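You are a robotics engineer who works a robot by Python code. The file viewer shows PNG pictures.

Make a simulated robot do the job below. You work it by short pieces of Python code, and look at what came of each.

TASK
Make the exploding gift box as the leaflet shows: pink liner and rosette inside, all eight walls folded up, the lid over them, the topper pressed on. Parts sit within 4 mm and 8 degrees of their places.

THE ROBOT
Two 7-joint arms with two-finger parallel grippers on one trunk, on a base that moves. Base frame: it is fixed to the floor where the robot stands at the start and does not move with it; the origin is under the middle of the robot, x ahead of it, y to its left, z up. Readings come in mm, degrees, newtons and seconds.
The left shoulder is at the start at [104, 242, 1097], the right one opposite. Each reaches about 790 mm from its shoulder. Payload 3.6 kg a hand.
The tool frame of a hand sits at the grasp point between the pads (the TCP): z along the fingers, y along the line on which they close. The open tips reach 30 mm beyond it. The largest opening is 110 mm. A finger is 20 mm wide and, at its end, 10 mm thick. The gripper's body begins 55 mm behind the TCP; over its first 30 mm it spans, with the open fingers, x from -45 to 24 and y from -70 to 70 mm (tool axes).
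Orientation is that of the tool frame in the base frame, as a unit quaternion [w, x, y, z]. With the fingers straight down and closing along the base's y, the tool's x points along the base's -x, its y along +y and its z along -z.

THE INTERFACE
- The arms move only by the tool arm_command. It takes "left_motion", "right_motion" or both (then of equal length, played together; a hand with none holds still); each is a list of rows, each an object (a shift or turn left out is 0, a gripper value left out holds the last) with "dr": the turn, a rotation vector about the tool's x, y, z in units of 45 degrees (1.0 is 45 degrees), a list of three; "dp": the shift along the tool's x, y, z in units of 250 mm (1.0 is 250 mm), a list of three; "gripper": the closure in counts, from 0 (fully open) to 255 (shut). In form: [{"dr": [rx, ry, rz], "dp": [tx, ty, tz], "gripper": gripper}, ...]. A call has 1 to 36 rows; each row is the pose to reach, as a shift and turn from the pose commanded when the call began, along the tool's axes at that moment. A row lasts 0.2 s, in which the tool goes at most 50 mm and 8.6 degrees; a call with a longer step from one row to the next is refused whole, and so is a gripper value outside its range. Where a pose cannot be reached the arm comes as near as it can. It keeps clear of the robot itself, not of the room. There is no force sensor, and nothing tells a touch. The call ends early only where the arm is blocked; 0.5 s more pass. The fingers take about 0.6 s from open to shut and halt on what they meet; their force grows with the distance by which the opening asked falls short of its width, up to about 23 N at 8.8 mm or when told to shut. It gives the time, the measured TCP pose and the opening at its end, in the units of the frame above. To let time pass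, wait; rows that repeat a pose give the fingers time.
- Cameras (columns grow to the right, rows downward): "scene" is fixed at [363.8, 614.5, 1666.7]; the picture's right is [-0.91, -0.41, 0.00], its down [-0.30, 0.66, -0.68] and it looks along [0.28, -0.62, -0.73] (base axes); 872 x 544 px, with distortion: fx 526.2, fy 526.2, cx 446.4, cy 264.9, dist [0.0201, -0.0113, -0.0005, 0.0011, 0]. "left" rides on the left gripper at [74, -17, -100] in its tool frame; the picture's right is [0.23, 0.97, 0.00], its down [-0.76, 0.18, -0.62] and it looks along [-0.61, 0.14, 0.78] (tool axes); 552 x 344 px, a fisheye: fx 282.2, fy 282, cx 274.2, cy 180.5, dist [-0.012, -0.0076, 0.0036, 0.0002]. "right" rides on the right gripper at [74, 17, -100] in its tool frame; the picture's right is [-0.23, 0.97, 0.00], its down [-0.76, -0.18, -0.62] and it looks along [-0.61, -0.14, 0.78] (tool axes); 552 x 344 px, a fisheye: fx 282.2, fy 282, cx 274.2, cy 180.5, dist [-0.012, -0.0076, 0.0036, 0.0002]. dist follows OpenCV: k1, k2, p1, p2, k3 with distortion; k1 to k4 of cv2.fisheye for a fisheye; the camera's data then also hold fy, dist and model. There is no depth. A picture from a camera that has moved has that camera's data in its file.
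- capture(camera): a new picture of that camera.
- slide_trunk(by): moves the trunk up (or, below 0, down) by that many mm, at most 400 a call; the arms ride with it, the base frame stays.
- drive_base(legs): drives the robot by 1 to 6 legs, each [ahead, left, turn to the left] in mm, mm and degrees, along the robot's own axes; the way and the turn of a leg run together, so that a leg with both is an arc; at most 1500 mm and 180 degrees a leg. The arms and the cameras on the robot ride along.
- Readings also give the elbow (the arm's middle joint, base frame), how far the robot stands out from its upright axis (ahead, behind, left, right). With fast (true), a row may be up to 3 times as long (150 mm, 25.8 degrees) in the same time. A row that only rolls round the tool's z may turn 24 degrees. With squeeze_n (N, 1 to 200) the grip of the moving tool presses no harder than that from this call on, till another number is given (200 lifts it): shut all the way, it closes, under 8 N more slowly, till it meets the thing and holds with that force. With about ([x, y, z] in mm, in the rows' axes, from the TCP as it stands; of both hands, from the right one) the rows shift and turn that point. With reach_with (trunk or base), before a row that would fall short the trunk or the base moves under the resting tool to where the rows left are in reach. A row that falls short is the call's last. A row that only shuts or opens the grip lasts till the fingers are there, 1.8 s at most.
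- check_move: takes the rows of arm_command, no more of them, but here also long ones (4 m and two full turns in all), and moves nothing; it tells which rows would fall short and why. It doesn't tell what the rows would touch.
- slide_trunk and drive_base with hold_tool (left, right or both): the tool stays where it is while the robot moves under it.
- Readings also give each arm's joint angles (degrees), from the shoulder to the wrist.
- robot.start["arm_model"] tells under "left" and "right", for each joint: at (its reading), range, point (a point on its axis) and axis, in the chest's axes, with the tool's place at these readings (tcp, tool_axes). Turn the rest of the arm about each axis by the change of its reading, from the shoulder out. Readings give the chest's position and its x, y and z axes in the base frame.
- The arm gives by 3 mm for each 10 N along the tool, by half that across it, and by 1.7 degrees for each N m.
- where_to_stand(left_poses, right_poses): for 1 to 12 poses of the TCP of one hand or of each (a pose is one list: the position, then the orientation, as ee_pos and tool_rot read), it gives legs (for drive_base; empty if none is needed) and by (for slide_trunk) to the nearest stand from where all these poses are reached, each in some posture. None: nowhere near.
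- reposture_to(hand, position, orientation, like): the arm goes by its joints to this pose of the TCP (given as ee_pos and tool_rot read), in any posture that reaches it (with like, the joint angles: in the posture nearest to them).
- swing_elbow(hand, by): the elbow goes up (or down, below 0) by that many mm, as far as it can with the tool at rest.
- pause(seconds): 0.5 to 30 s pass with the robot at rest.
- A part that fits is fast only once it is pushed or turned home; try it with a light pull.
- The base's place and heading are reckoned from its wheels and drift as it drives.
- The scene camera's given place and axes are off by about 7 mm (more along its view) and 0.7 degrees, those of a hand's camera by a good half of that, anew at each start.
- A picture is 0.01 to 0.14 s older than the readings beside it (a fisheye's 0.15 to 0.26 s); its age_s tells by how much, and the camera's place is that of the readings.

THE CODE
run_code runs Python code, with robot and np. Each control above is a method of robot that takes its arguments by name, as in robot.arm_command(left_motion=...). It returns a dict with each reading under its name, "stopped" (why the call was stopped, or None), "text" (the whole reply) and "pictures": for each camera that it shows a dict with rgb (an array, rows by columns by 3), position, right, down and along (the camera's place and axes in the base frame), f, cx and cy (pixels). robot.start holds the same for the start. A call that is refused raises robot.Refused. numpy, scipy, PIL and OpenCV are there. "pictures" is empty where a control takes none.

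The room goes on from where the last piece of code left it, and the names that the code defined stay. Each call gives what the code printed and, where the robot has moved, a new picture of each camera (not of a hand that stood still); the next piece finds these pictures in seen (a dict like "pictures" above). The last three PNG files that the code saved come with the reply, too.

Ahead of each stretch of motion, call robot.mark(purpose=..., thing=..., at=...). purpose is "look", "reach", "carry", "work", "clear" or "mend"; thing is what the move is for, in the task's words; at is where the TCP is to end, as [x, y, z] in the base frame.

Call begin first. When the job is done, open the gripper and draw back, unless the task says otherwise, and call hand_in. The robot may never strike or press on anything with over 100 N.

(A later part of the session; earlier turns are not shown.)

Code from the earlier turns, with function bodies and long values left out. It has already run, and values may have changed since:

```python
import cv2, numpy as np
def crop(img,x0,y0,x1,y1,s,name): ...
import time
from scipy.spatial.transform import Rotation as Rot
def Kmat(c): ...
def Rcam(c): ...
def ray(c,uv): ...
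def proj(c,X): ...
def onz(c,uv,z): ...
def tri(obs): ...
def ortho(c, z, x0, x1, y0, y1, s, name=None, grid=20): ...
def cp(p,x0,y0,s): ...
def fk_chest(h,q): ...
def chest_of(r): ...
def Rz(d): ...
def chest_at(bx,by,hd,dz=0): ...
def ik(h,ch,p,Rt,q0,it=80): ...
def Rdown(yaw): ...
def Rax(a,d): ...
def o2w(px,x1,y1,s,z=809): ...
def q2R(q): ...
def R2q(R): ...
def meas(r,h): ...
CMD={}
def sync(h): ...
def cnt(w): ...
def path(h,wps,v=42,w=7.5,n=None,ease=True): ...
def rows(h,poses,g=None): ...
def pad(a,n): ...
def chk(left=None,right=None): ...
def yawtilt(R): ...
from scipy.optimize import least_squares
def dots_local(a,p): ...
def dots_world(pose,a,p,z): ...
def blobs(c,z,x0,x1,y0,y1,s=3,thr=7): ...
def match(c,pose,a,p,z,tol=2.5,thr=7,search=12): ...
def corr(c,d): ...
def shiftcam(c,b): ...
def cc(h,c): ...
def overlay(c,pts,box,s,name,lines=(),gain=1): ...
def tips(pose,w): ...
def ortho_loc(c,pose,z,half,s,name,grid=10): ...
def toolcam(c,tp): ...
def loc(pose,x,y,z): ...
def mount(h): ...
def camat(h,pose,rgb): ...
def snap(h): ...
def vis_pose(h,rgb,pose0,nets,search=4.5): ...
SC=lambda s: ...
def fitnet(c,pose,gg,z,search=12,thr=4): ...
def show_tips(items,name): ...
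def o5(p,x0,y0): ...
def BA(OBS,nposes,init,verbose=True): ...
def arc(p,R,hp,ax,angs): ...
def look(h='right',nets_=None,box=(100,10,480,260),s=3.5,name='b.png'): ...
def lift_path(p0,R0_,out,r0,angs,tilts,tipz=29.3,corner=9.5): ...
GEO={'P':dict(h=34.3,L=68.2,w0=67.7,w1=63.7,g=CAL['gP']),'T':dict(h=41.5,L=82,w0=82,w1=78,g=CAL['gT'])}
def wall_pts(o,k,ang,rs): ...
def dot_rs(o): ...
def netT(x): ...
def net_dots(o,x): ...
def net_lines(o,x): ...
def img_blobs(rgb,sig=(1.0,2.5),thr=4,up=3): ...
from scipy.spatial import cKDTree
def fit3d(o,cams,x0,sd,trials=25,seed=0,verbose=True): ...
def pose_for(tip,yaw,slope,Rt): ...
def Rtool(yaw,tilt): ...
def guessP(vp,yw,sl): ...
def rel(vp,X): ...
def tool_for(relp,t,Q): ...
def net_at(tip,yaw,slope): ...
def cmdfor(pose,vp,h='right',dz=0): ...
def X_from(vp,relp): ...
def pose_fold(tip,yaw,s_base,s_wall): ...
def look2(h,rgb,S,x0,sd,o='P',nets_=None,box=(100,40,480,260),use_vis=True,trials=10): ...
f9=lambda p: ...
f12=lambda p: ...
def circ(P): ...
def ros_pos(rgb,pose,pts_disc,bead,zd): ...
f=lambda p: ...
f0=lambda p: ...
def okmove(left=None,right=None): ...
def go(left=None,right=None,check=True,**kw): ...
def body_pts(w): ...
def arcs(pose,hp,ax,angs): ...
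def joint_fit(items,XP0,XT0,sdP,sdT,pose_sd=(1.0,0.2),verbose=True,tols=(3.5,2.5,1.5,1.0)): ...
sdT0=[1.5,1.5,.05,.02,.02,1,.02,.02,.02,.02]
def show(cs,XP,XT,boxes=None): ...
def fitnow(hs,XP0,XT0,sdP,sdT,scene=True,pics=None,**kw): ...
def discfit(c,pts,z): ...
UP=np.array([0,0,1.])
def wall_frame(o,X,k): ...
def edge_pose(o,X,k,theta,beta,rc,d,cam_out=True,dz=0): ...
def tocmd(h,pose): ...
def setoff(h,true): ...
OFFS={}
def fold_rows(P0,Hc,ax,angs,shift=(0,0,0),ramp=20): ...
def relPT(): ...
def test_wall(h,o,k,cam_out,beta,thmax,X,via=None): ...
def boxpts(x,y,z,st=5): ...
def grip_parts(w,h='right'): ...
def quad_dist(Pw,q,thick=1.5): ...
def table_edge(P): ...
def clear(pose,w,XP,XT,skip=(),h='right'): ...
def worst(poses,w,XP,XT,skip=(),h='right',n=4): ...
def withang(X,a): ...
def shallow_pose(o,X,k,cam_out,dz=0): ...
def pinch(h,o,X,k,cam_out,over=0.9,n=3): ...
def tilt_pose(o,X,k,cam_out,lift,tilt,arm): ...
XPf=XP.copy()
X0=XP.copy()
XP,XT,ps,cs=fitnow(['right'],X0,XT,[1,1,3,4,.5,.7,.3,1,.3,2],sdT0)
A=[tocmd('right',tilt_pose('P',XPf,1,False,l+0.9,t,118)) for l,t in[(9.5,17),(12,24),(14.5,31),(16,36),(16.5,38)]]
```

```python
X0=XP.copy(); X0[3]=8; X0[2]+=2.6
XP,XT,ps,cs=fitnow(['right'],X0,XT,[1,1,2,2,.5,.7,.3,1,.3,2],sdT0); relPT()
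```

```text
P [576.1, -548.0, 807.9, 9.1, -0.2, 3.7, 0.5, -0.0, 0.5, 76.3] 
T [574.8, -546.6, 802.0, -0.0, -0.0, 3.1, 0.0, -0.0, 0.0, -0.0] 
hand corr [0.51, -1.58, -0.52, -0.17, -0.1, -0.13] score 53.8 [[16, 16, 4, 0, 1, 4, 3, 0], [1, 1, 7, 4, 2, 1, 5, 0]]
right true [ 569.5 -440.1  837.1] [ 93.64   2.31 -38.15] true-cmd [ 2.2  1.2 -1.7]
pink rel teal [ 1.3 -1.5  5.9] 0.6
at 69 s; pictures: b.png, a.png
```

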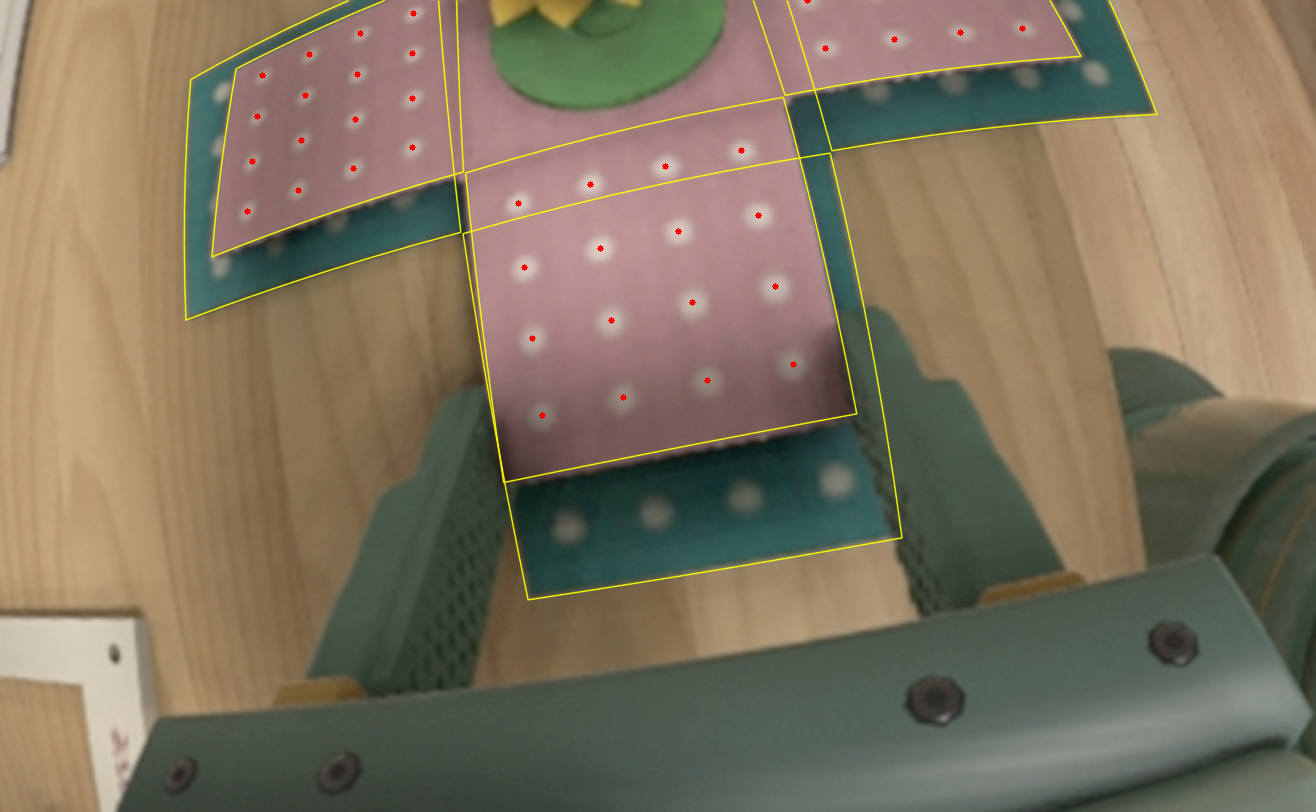

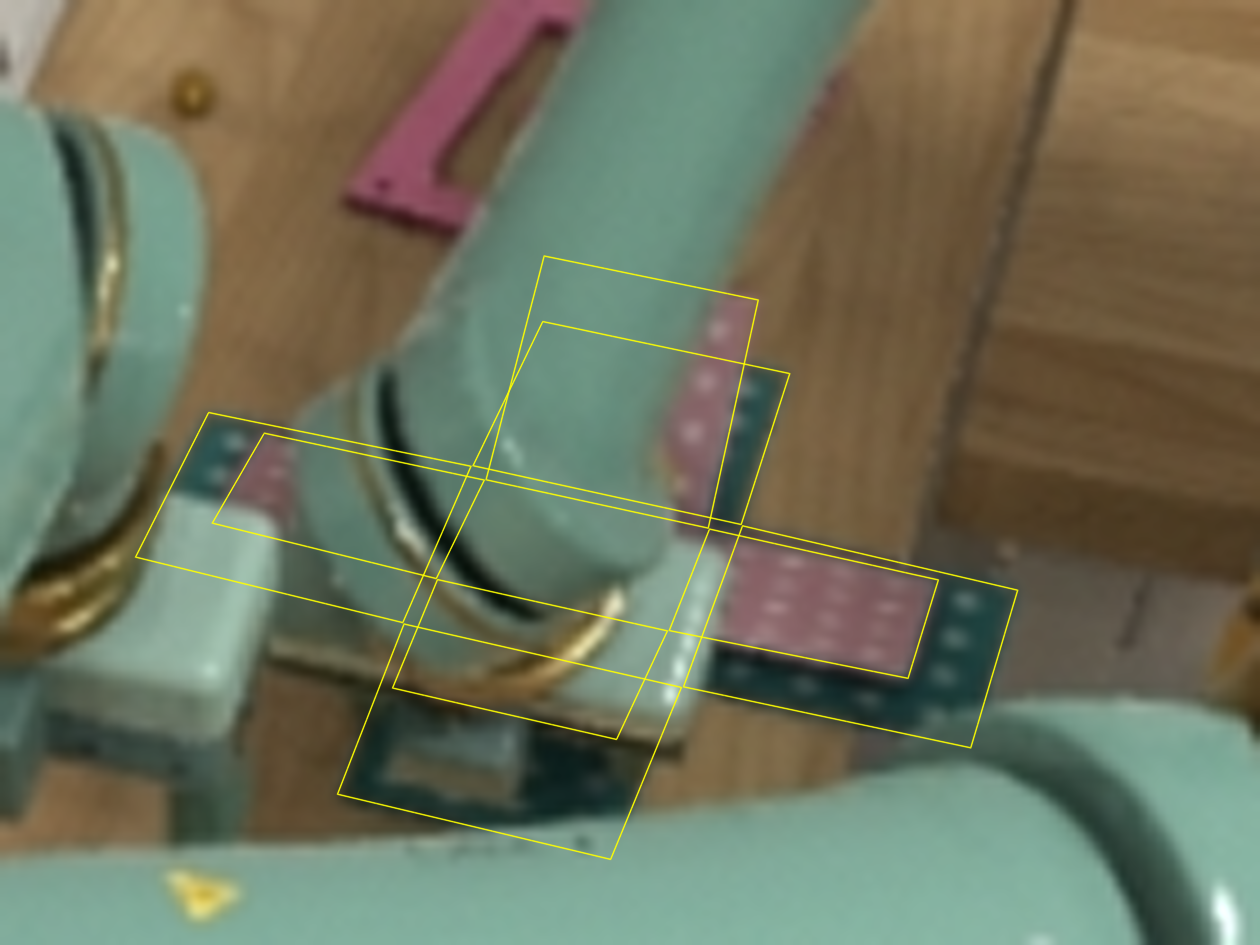

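```python
def wall_pose(o,X,k):
    t,Q=netT(X); H=t+Q@Rz(90*k)@np.array([GEO[o]['h'],0,0]); return H,Q@Rz(90*k)@Rax([0,1,0],-X[6+k])
def fold_path(h,o,k,X,true,Xt,angs,hts=None,h_end=1.0,blend=25):
    H0,Q0=wall_pose(o,X,k); rp=Q0.T@(true[0]-H0); rR=Q0.T@true[1]
    a0=np.degrees(np.arctan2(Q0[2,0],Q0[2,2])); yaw,out,Ht,ax=wall_frame(o,Xt,k); res=[]
    Qe=Rz(yaw)@Rax([0,1,0],-a0); dR=Rot.from_matrix(Q0@Qe.T).as_rotvec()
    for i,a in enumerate(angs):
        f=min(1,max(abs(b-a0) for b in angs[:i+1])/blend); f=f*(2-f)
        H=H0+(Ht+UP*h_end-H0)*f
        Q=Rot.from_rotvec(dR*(1-f)).as_matrix()@Rz(yaw)@Rax([0,1,0],-a)
        res.append((H+Q@rp,Q@rR))
    return res
def ramp(a,b,st=6.5):
    n=int(np.ceil(abs(b-a)/st+1.3)); wt=np.ones(n); wt[0]=.5; wt[-1]=.3; wt[-2]=.7 if n>3 else 1
    return list(a+(b-a)*np.cumsum(wt)/wt.sum())
setoff('right',ps[0]); OFFS['right']=np.array([1.5,1.6,-1.9])
T_=fold_path('right','P',1,XP,ps[0],XT,ramp(9,99))
print(worst(T_[2:],64,withang(XT+[0,0,1.5,0,0,0,0,0,0,0],[0,0,0,73]),XT,[('P',1)]))
r=go(right=[tocmd('right',q) for q in T_])
```

```text
off right [ 2.2  1.2 -1.7] [-0.04  0.03 -0.31]
[('finger-table', (15.3, 0)), ('finger-ros', (21.6, 13)), ('body-P3', (26.2, 13)), ('finger-P3', (38.1, 13))]
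right t 72.6 pos [ 574.9 -536.4  877.6] err [ 1.7  1.1 -3.1] rot err [ 0.1 -0.2 -0.4] w 63.6 q [61.4, 41.6, -52.2, 101.6, 136.3, -94.0, -36.7] elb [321.5, -797.9, 949.1]
at 73 s; pictures: scene, right
```

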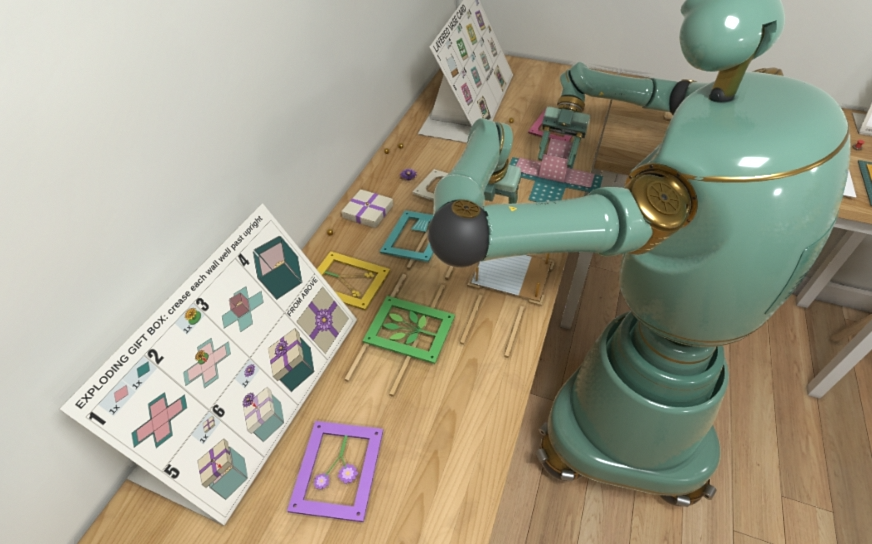

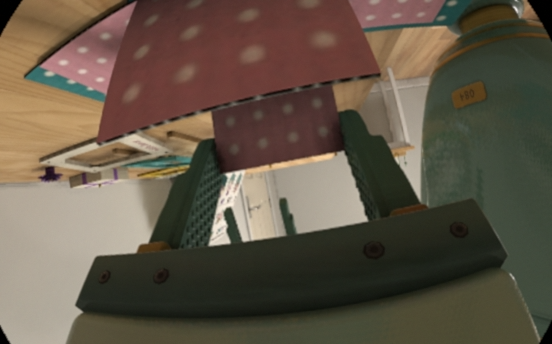

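```python
X0=withang(XT+[0,0,2,0,0,0,0,0,0,0],[0,97,0,73]); X0[3]=1
XP,XT,ps,cs=fitnow(['right'],X0,XT,[1.5,1.5,1,1.5,.5,.7,.3,3,.3,2],sdT0); relPT()
```

```text
P [575.2, -549.6, 804.5, 0.7, -0.1, 3.4, 0.4, 97.4, 1.2, 75.5] 
T [573.5, -542.0, 802.0, -0.0, -0.0, 4.0, 0.0, -0.0, 0.0, -0.0] 
hand corr [0.63, -0.7, -0.02, -0.04, 0.03, 0.08] score 61.4 [[6, 4, 3, 0, 2, 0, 2, 0], [12, 0, 15, 7, 4, 15, 7, 0]]
right true [ 574.8 -536.3  878.6] [93.35 -2.56 51.7 ] true-cmd [ 1.7  1.2 -2.1]
pink rel teal [ 1.2 -7.7  2.5] -0.7
at 73 s; pictures: b.png, a.png
```

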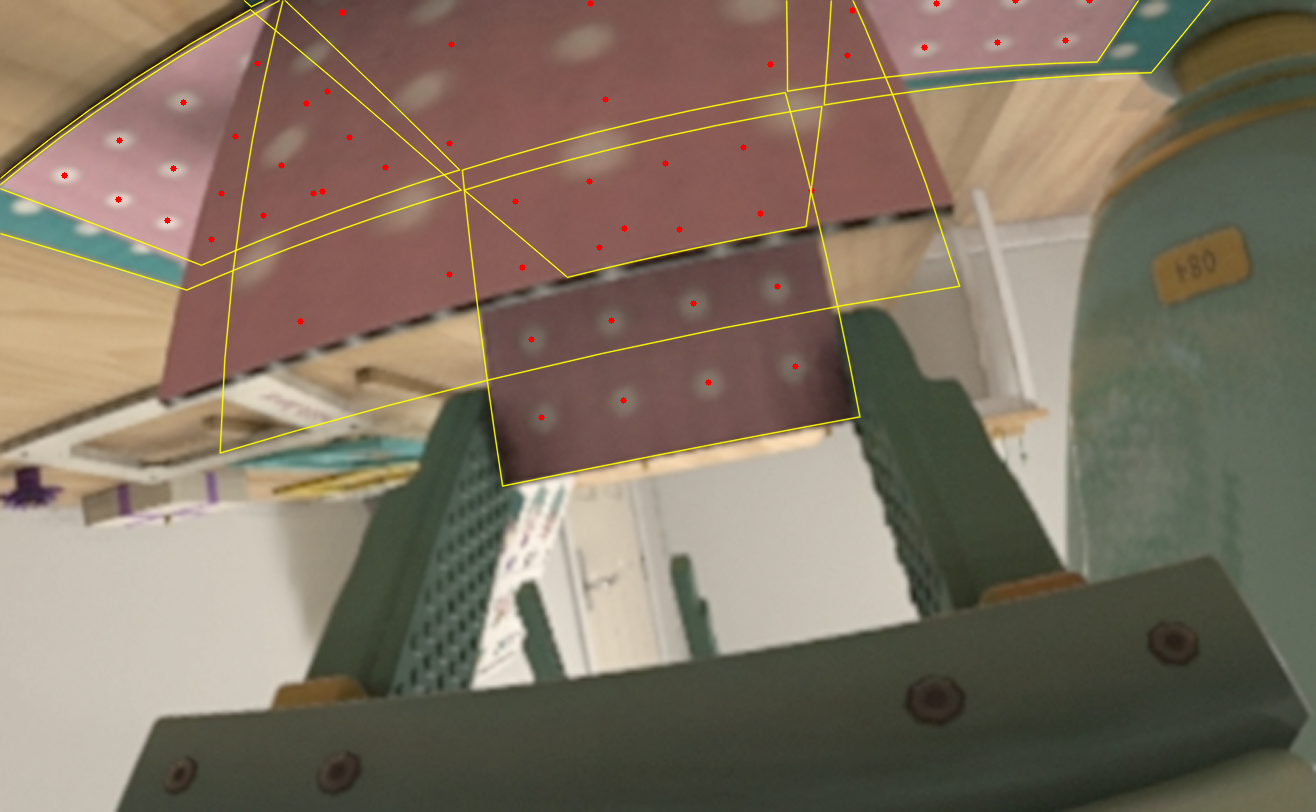

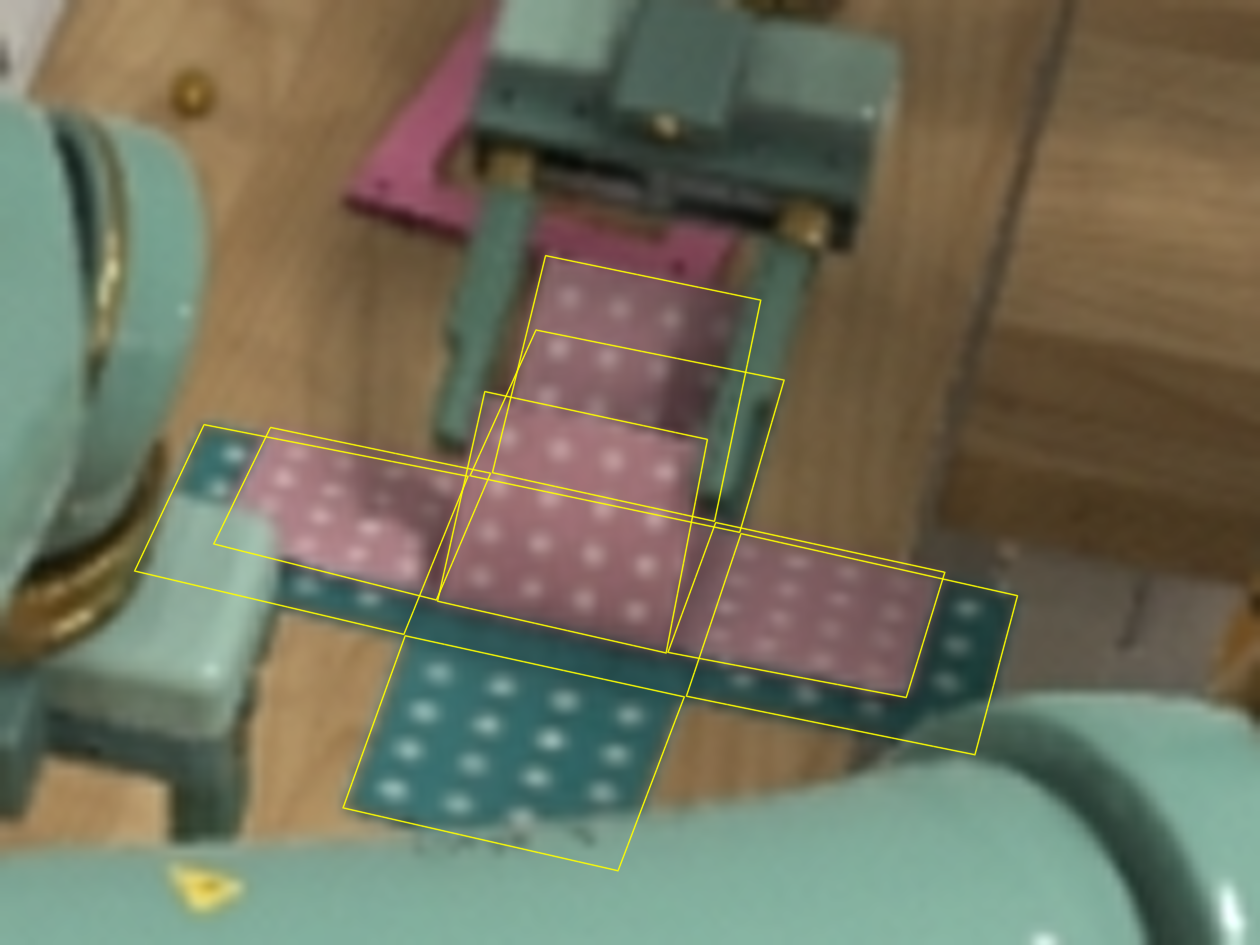

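```python
def net_dots2(o,x,cpos):
    t,Q=netT(x); out=[]
    for k in range(4):
        W=wall_pts(o,k,x[6+k],dot_rs(o))@Q.T+t; a=np.radians(x[6+k]); n=Q@Rz(90*k)@np.array([-np.sin(a),0,np.cos(a)])
        out.append(W if n@(cpos-W[0])>0 else W-1.5*n)
    return np.concatenate(out)
def joint_fit(items,XP0,XT0,sdP,sdT,pose_sd=(1.0,0.2),verbose=True,tols=(4,3,2,1.2,1.0),trials=12):
    XP0=np.array(XP0,float);XT0=np.array(XT0,float); nh=[i for i,it in enumerate(items) if it[0]!='scene']
    SCs={i:SC(it[1]) for i,it in enumerate(items) if it[0]=='scene'}
    def cams(x):
        out=[];k=20
        for i,(h,im,pose) in enumerate(items):
            if h=='scene': out.append(SCs[i])
            else:
                out.append(camat(h,(pose[0]+x[k:k+3],Rot.from_rotvec(np.radians(x[k+3:k+6])).as_matrix()@pose[1]),im)); k+=6
        return out
    x0=np.r_[XP0,XT0,np.zeros(6*len(nh))]; sd=np.r_[sdP,sdT,np.tile([pose_sd[0]]*3+[pose_sd[1]]*3,len(nh))]
    C=cams(x0); Bs=[]
    for c in C:
        if c['model']!='fisheye': Bs.append(img_blobs(c['rgb'],(0.8,2)))
        else:
            g=(255*(c['rgb']/255.)**0.7); b1=img_blobs(g,(1.5,3.8),thr=2.5); b2=img_blobs(g,(3.5,8),thr=2.5)
            Bs.append((b1,b2))
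    allpts=lambda x,c:np.r_[net_dots2('P',x[:10],c['position']),net_dots2('T',x[10:20],c['position'])]
    Ts=[cKDTree(B) if not isinstance(B,tuple) else (cKDTree(B[0]),cKDTree(B[1])) for B in Bs]
    def nearest(i,c,x):
        W=allpts(x,c); u=proj(c,W)
        if c['model']!='fisheye': d,j=Ts[i].query(u); return d,Bs[i][j],np.ones(len(W))
        big=np.linalg.norm(W-c['position'],axis=1)<105
        d1,j1=Ts[i][0].query(u); d2,j2=Ts[i][1].query(u)
        return np.where(big,d2/2,d1),np.where(big[:,None],Bs[i][1][j2],Bs[i][0][j1]),np.where(big,2,1)
    def visible(c,x):
        W=allpts(x,c); ok=np.ones(128,bool); quads=net_lines('P',x[:10])+net_lines('T',x[10:20])
        for qi,q in enumerate(quads):
            e1=q[3]-q[0]; e2=(q[1]+q[2]-q[0]-q[3])/2; n=np.cross(e2,e1); n/=np.linalg.norm(n)
            if abs(n@(c['position']-q[0]))<0.12*np.linalg.norm(c['position']-q[0]): ok[qi*16:qi*16+16]=False
            D=c['position']-W; t=((q[0]-W)@n)/(D@n); Pp=W+D*t[:,None]-q[0]
            a=Pp@e1/(e1@e1); b=Pp@e2/(e2@e2); hit=(t>1e-4)&(t<1)&(a>-.03)&(a<1.03)&(b>-.03)&(b<1.03); hit[qi*16:qi*16+16]=False; ok&=~hit
        return ok
    def score(x): return sum((np.exp(-nearest(i,c,x)[0]**2/(1.0 if c['model']=='fisheye' else 0.2))*visible(c,x)).sum() for i,c in enumerate(cams(x)))
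    def refine(x,tols):
        for tol in tols:
            M=[]
            for i,c in enumerate(cams(x)):
                d,u,s=nearest(i,c,x); ok=(d<tol*(1.8 if c['model']=='fisheye' else 0.7))&visible(c,x); M.append((ok,u[ok],s[ok]))
            def f(y): return np.concatenate([((proj(c,allpts(y,c)[ok])-u)/s[:,None]).ravel()/(0.4 if c['model']=='fisheye' else 0.2) for c,(ok,u,s) in zip(cams(y),M) if ok.any()]+[(y-x0)/sd])
            x=least_squares(f,x,loss='soft_l1',max_nfev=5).x
        return score(x),x,[m[0].reshape(8,16).sum(1).tolist() for m in M]
    rng=np.random.default_rng(1); best=None
    for tr in range(trials):
        b=refine(x0+(rng.normal(size=len(x0))*sd*0.6 if tr else 0),tols)
        if best is None or b[0]>best[0]: best=b
    x=best[1].copy()
    for i in list(range(6,10))+list(range(16,20)):      # scan each free wall angle by itself
        if sd[i]>=1.5:
            cand=[]
            for a in np.arange(-3*sd[i],3*sd[i]+.1,0.7):
                y=x.copy(); y[i]=x0[i]+a; cand.append((score(y),y[i]))
            if max(cand)[0]>score(x)+1: x[i]=max(cand)[1]
    b=refine(x,(1.5,1.0))
    if b[0]>best[0]: best=b
    x=best[1]; poses=[];k=20
    for i in nh:
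        pose=items[i][2]; poses.append((pose[0]+x[k:k+3],Rot.from_rotvec(np.radians(x[k+3:k+6])).as_matrix()@pose[1])); k+=6
    if verbose: print('P',x[:10].round(1).tolist(),'\nT',x[10:20].round(1).tolist(),'\nhand corr',x[20:].round(2).tolist(),'score',round(best[0],1),best[2])
    return x[:10],x[10:20],poses,cams(x)
t0=time.time()
XP,XT,ps,cs=fitnow(['right'],XP,XT,[1,1,1,1,.5,.7,.3,2,.3,4],sdT0); relPT(); print(time.time()-t0)
setoff('right',ps[0])
Xh=XP.copy(); Xh[2]=803.5
T_=fold_path('right','P',1,XP,ps[0],Xh,ramp(98,71,4.5),h_end=1.8)
robot.mark(purpose='mend',thing='pink liner',at=[float(x) for x in T_[-1][0]])
r=go(right=[tocmd('right',q) for q in T_])
```

```text
P [575.3, -549.7, 803.7, 1.8, -0.1, 3.6, 1.9, 94.7, 1.9, 71.4] 
T [573.4, -541.9, 802.0, -0.0, -0.0, 4.1, 0.0, -0.0, 0.0, -0.0] 
hand corr [0.64, -0.6, 0.33, -0.34, 0.02, 0.18] score 82.4 [[6, 8, 2, 8, 0, 0, 2, 0], [12, 16, 15, 7, 4, 15, 7, 0]]
right true [ 574.8 -536.2  878.9] [93.44 -2.63 51.4 ] true-cmd [ 1.7  1.3 -1.7]
pink rel teal [ 1.3 -7.9  1.7] -0.5
21.342676401138306
off right [ 1.7  1.3 -1.7] [-0.2  -0.13 -0.18]
right t 74.7 pos [ 573.  -502.2  880.4] err [ 1.8  1.4 -2.5] rot err [ 0. -0.  0.] w 63.6 q [76.2, 35.5, -66.3, 110.8, 121.1, -101.8, -10.6] elb [377.6, -787.1, 990.8]
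at 75 s; pictures: scene, right, b.png, a.png
```

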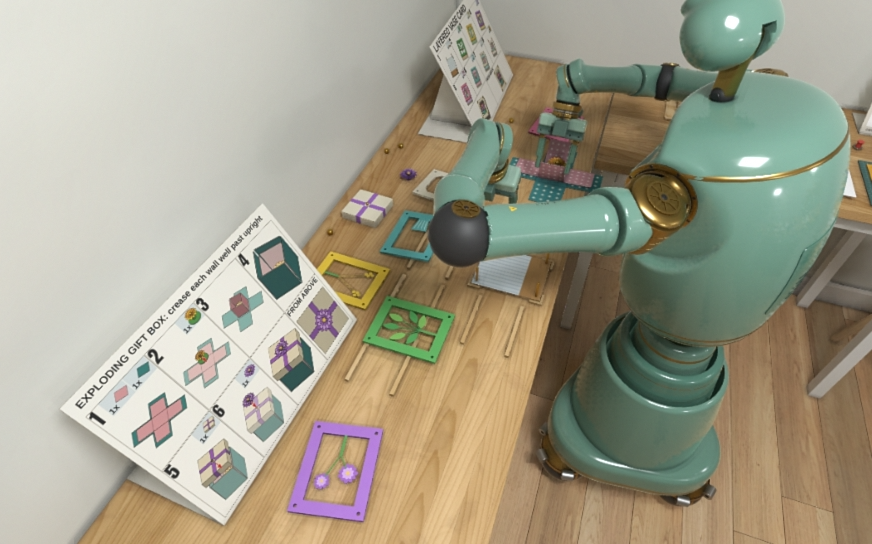

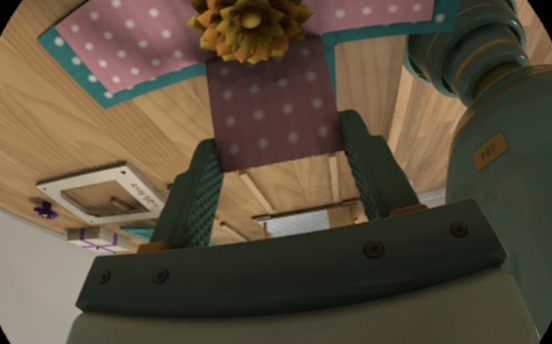

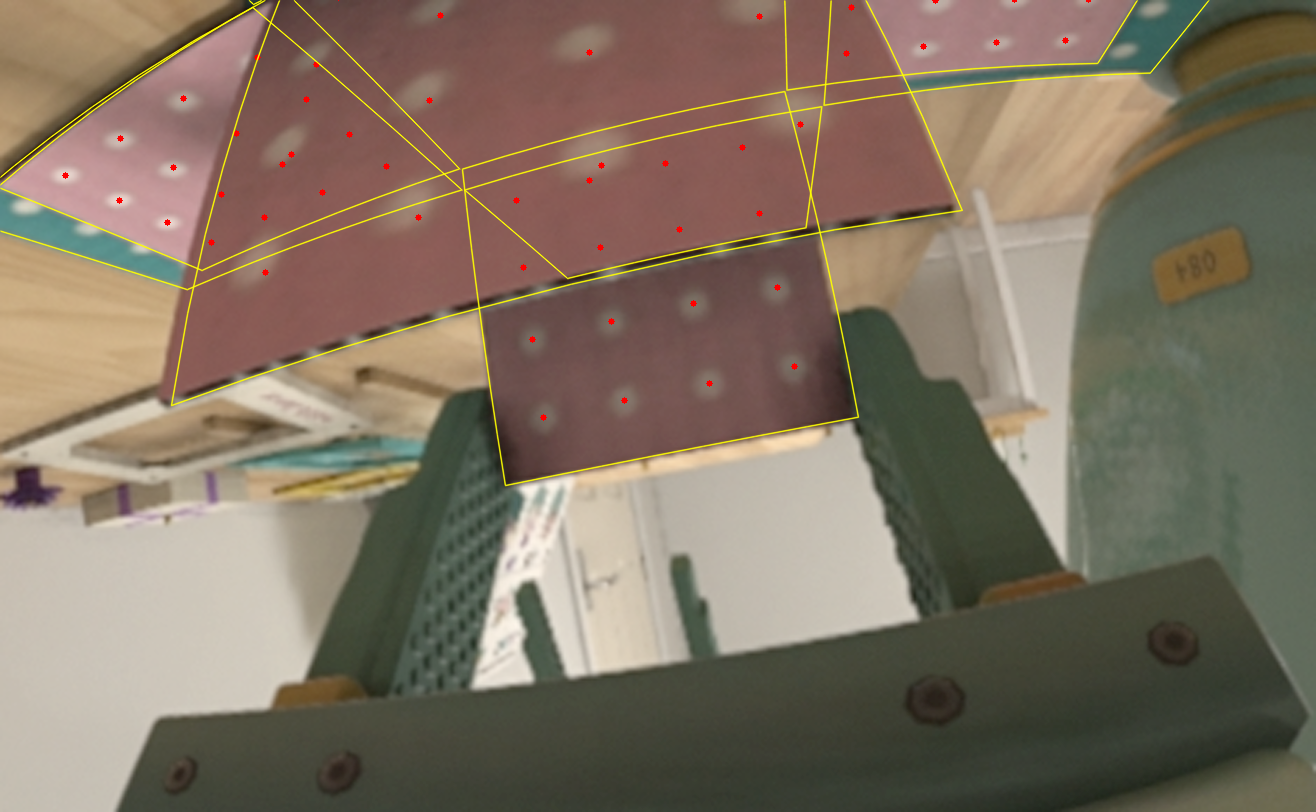

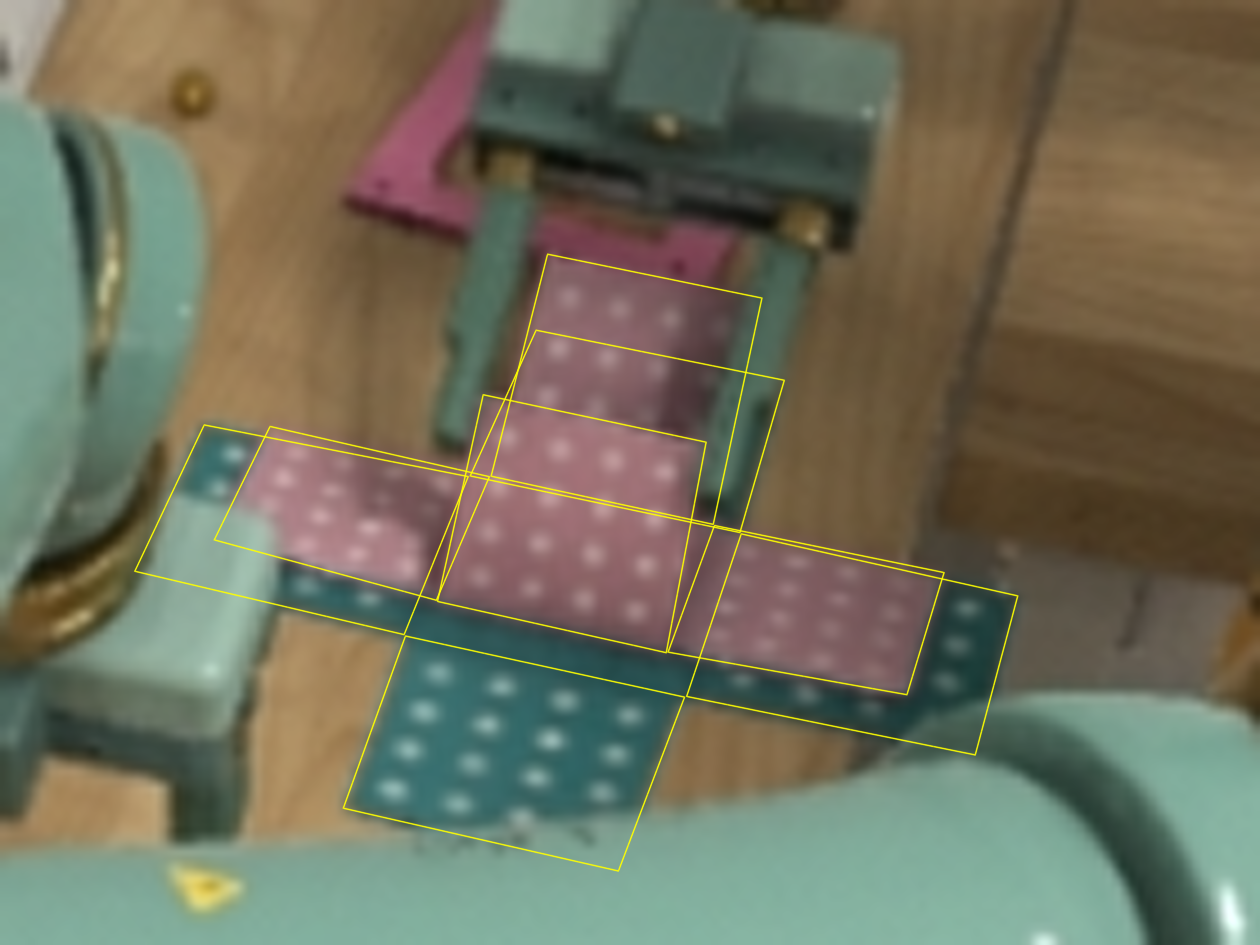

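```python
X0=XP.copy(); X0[7]=70
XP,XT,ps,cs=fitnow(['right'],X0,XT,[2,2,1,1.5,.5,.7,.3,3,.3,3],[2,2]+sdT0[2:]); relPT()
```

```text
P [575.0, -548.5, 804.3, 1.0, 0.0, 3.6, 1.2, 70.7, 1.7, 74.5] 
T [573.4, -542.3, 802.0, -0.0, -0.0, 3.9, 0.0, -0.0, 0.0, -0.0] 
hand corr [0.43, -0.36, -0.39, 0.06, 0.04, -0.14] score 88.4 [[15, 14, 4, 0, 4, 0, 1, 0], [12, 10, 16, 11, 4, 15, 5, 0]]
right true [ 572.7 -501.8  881. ] [93.54 -1.65 26.27] true-cmd [ 1.5  1.9 -1.9]
pink rel teal [ 1.2 -6.3  2.3] -0.3
at 75 s; pictures: b.png, a.png
```

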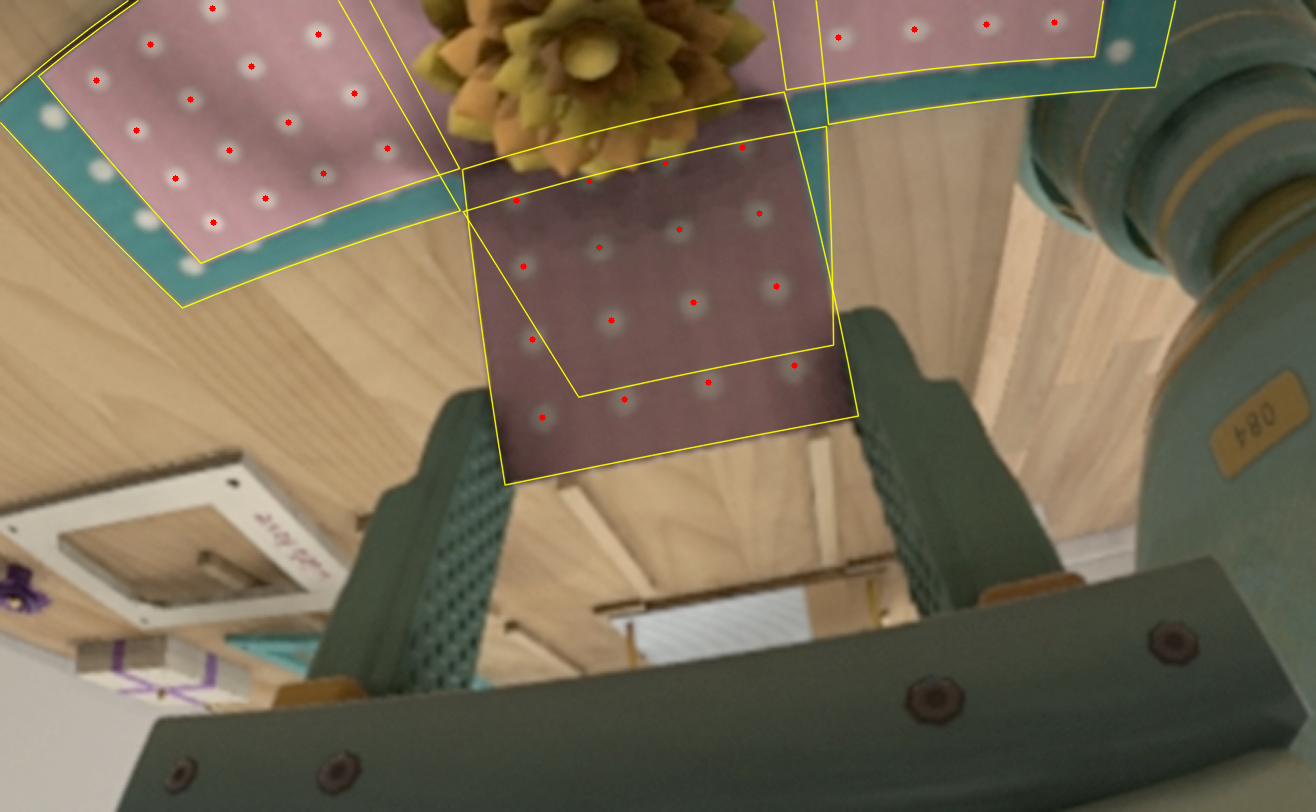

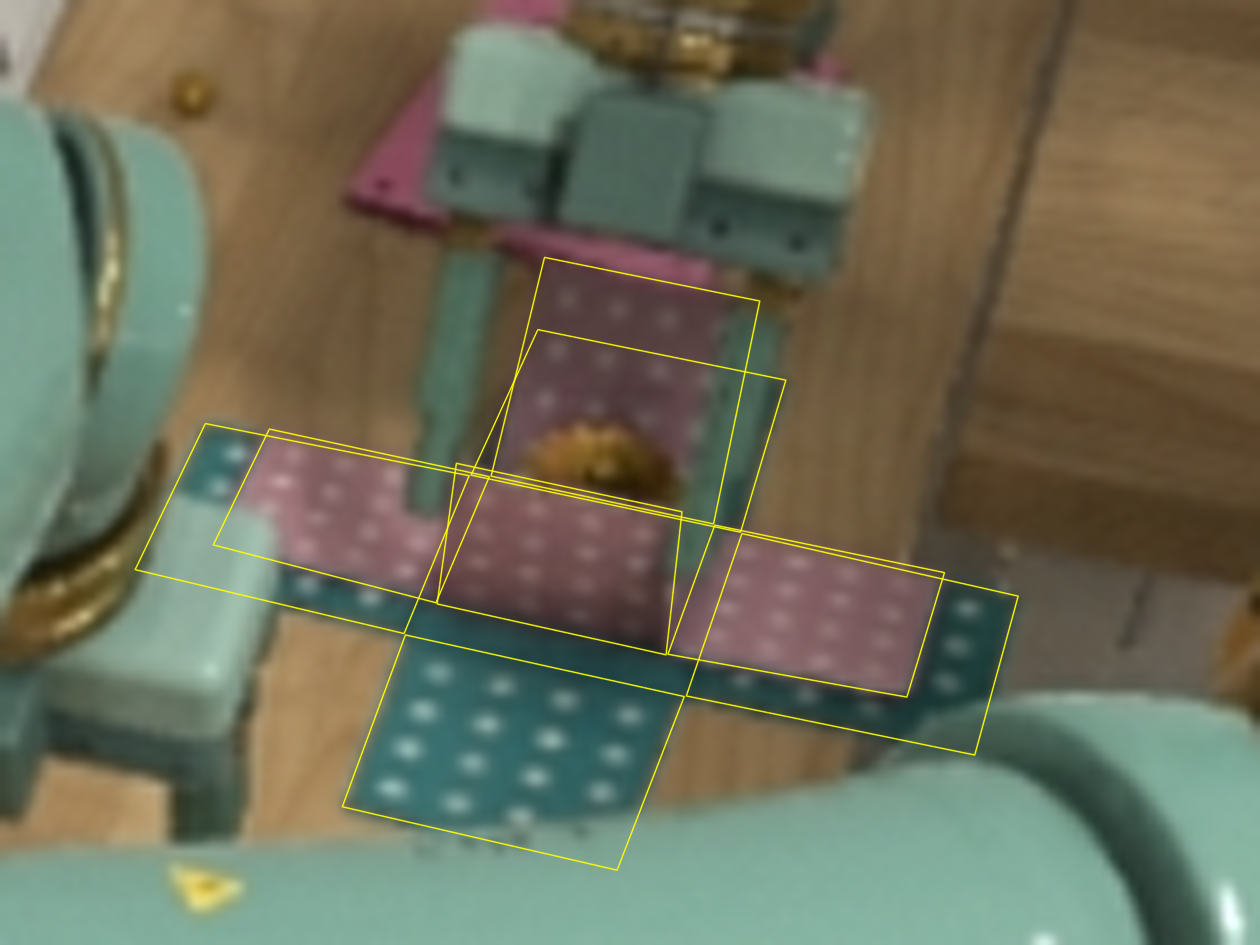

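```python
setoff('right',ps[0])
p,Rr=CMD['right']; d=-Rz(XT[5])@np.array([1.2,-6.3,0])
r=go(right=[(p+[0,0,1.5],Rr),(p+d+[0,0,1.5],Rr),(p+d+[0,0,-0.8],Rr),(p+d+[0,0,-0.8],Rr)],check=False,quiet=True)
robot.mark(purpose='clear',thing='pink liner wall',at=[float(x) for x in CMD['right'][0]])
r=go(right=[CMD['right']]*2,gr=[cnt(68),cnt(74)],check=False,quiet=True)
XP=withang(XT+[0,0,1.5,0,0,0,0,0,0,0],[0,61,0,72])
g=shallow_pose('P',XP,0,True,4); print(g[0],yawtilt(g[1]))
p0,Q0=CMD['right']; p0=p0+OFFS['right']
W=[(p0-Q0[:,2]*25,Q0),(np.array([610,-525,915]),Rz(40)@Rtool(XP[5],12)),(g[0]+[-4,0,55],Rdown(XP[5]+172)),(g[0]+[0,0,20],g[1]),g]
A=path('right',[tocmd('right',w) for w in W],v=38,w=8); print(len(A),worst([(p+OFFS['right'],R) for p,R in A],74,XP,XT))
robot.mark(purpose='reach',thing='pink liner wall',at=[float(x) for x in g[0]])
r=go(right=A+[A[-1]],gr=cnt(72))
```

```text
off right [ 1.5  1.9 -1.9] [ 0.08  0.01 -0.09]
[ 666.19459478 -536.00430472  836.4       ] [-176.14    0.      0.  ]
15 [('finger-table', (4.9, 14)), ('finger-P1', (15.5, 0)), ('finger-P3', (23.5, 8)), ('finger-ros', (38.2, 2))]
right t 80.8 pos [ 666.8 -537.4  836.4] err [ 2.1  0.5 -1.9] rot err [ 0.2  0.2 -0.1] w 72.3 q [72.8, 15.2, -59.5, 85.9, 108.9, -135.8, -93.5] elb [434.6, -696.2, 957.7]
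at 81 s; pictures: scene, right
```

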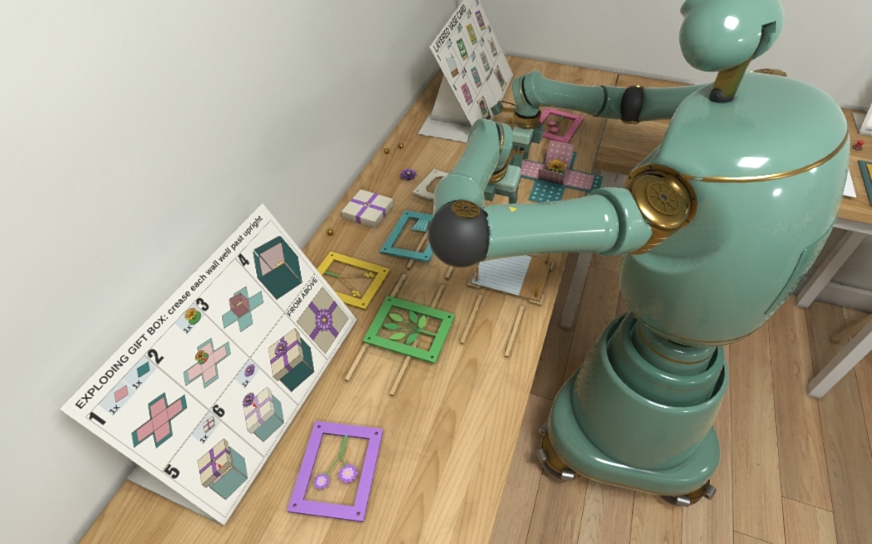

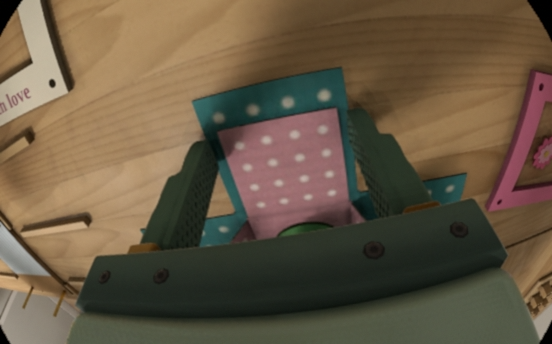

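```python
XP,XT,ps,cs=fitnow(['right'],XP,XT,[2,2,.15,.15,.15,.7,.3,3,.3,2],[2,2]+sdT0[2:]); relPT()
print('want',shallow_pose('P',XP,0,True)[0],yawtilt(shallow_pose('P',XP,0,True)[1]))
```

```text
P [574.0, -542.4, 803.5, -0.1, -0.1, 3.4, 0.2, 61.9, 0.3, 74.4] 
T [573.1, -542.3, 802.0, -0.0, -0.0, 3.7, 0.0, -0.0, 0.0, -0.0] 
hand corr [0.02, 0.37, -0.73, 0.07, 0.04, -0.18] score 69.3 [[16, 1, 0, 1, 3, 1, 0, 2], [11, 2, 16, 14, 0, 15, 4, 0]]
right true [ 666.1 -536.2  836.7] [-176.28   -0.27    0.18] true-cmd [ 1.4  1.6 -1.6]
pink rel teal [ 0.8 -0.1  1.5] -0.3
want [ 666.784101   -536.83817674  832.4       ] [-176.56    0.      0.  ]
at 81 s; pictures: b.png, a.png
```

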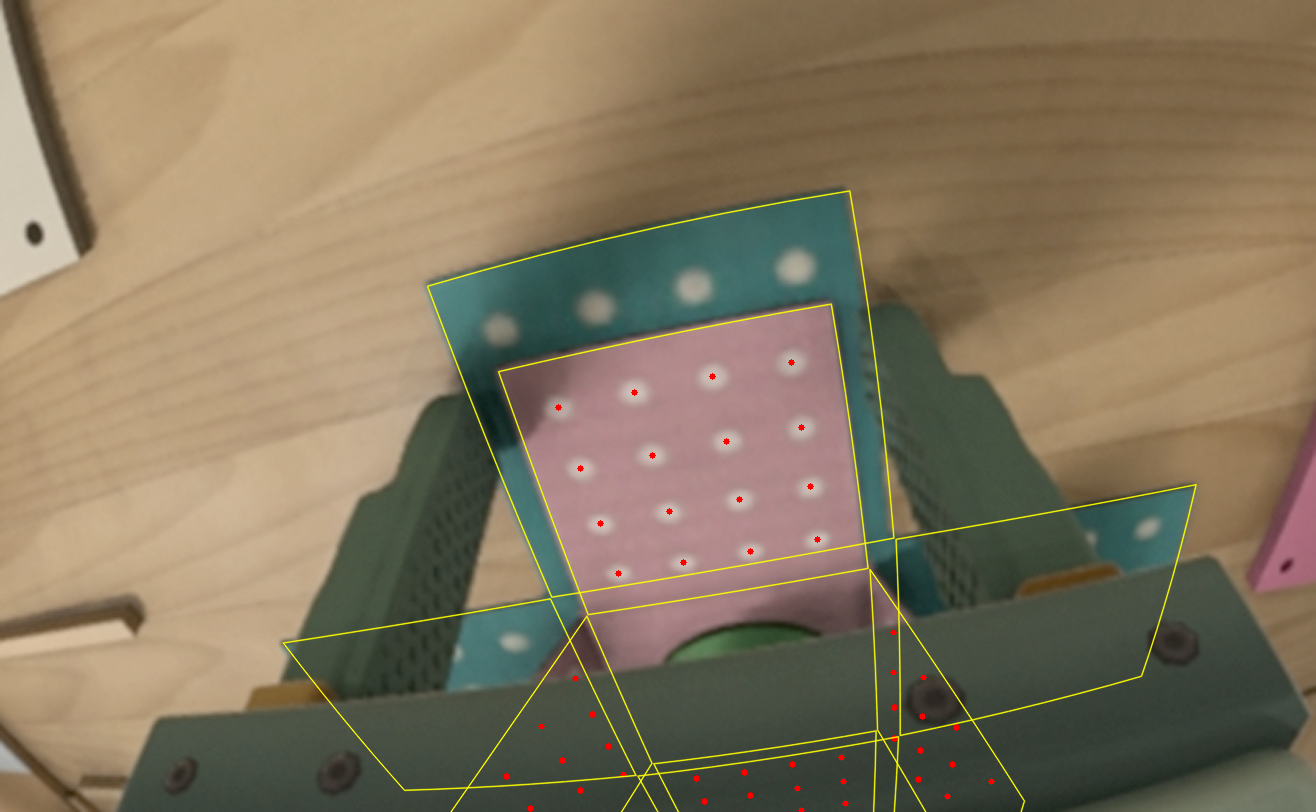

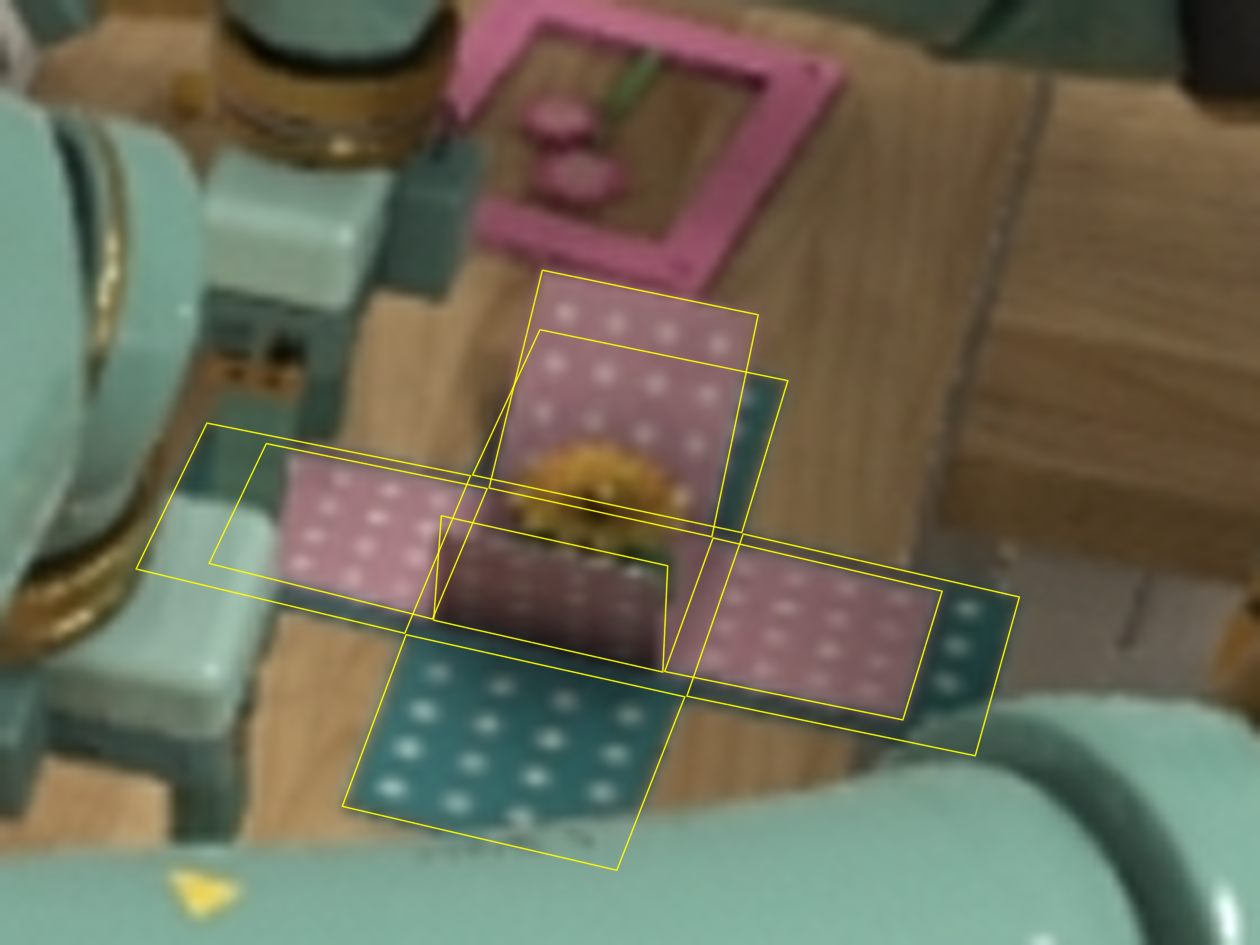

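```python
setoff('right',ps[0]); XPf=XP.copy()
A=[tocmd('right',tilt_pose('P',XPf,0,True,l+1.2,t,186)) for l,t in[(1.5,2),(4,6),(7,11),(9.5,17),(12,23),(13.5,27),(14,29)]]
Tt=[tocmd('right',edge_pose('P',XPf,0,th,33,49.2,1.3,True)) for th in range(20,99,6)]
print(okmove(right=A+Tt)); print(worst([edge_pose('P',XPf,0,th,33,49.2,1.3,True) for th in(60,70,80,90,98)],64,withang(XP,[0,62,0,73]),XT,[('P',0)]))
pp=A[-1]; print((pp[0]+grip_parts(64)['cam']@pp[1].T).max(0),(pp[0]+grip_parts(64)['cam']@pp[1].T).min(0))
```

```text
off right [ 1.4  1.6 -1.6] [ 0.26  0.29 -0.23]
(True, 'every row is in reach')
[('finger-P3', (3.7, 4)), ('finger-P1', (15.6, 4)), ('body-P3', (20.9, 3)), ('finger-ros', (21.4, 4))]
[ 832.88897653 -524.63195878  928.05321905] [ 770.46707595 -572.44947693  868.10913164]
at 81 s; pictures: scene
```

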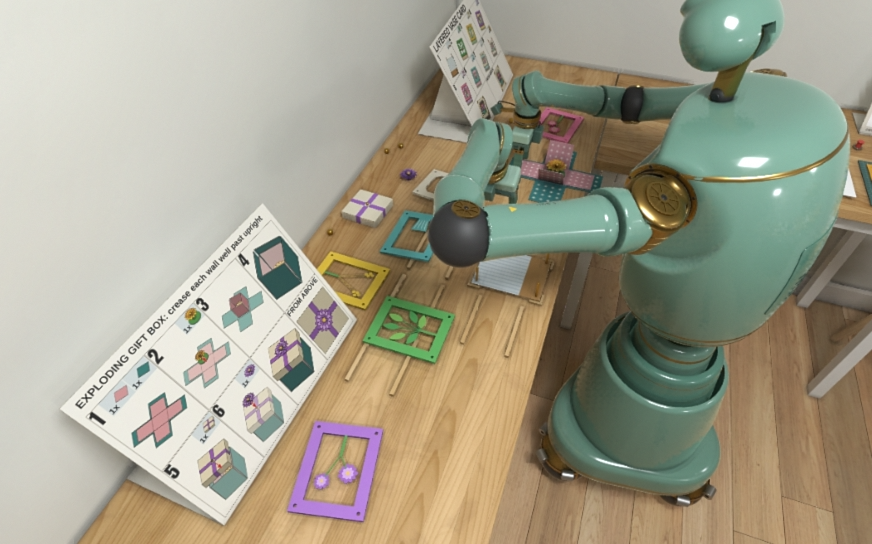

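```python
r=pinch('right','P',XPf,0,True,n=3)
robot.mark(purpose='work',thing='pink liner wall',at=[580,-542,876])
r=go(right=A,squeeze_n=2.5)
r=go(right=[CMD['right']]*2,gr=cnt(50),squeeze_n=14,check=False)
```

```text
right t 82.7 pos [ 668.1 -536.8  831. ] err [ 2.8  1.7 -2.1] rot err [ 0.3  0.2 -0. ] w 64.3 q [72.2, 15.0, -59.3, 85.5, 107.4, -135.1, -94.3] elb [433.1, -696.1, 959.0]
right t 84.6 pos [ 680.1 -535.2  836.7] err [ 2.4  2.5 -3.3] rot err [ 0.1  0.  -0.2] w 64.4 q [88.4, -2.9, -76.3, 38.0, 142.2, -152.1, -96.9] elb [492.5, -607.7, 1030.4]
right t 85.6 pos [ 680.  -535.4  837.2] err [ 2.3  2.3 -2.8] rot err [ 0.   0.  -0.1] w 63.4 q [88.4, -2.8, -76.4, 38.2, 142.4, -152.2, -96.8] elb [490.1, -608.5, 1032.1]
at 86 s; pictures: scene, right
```

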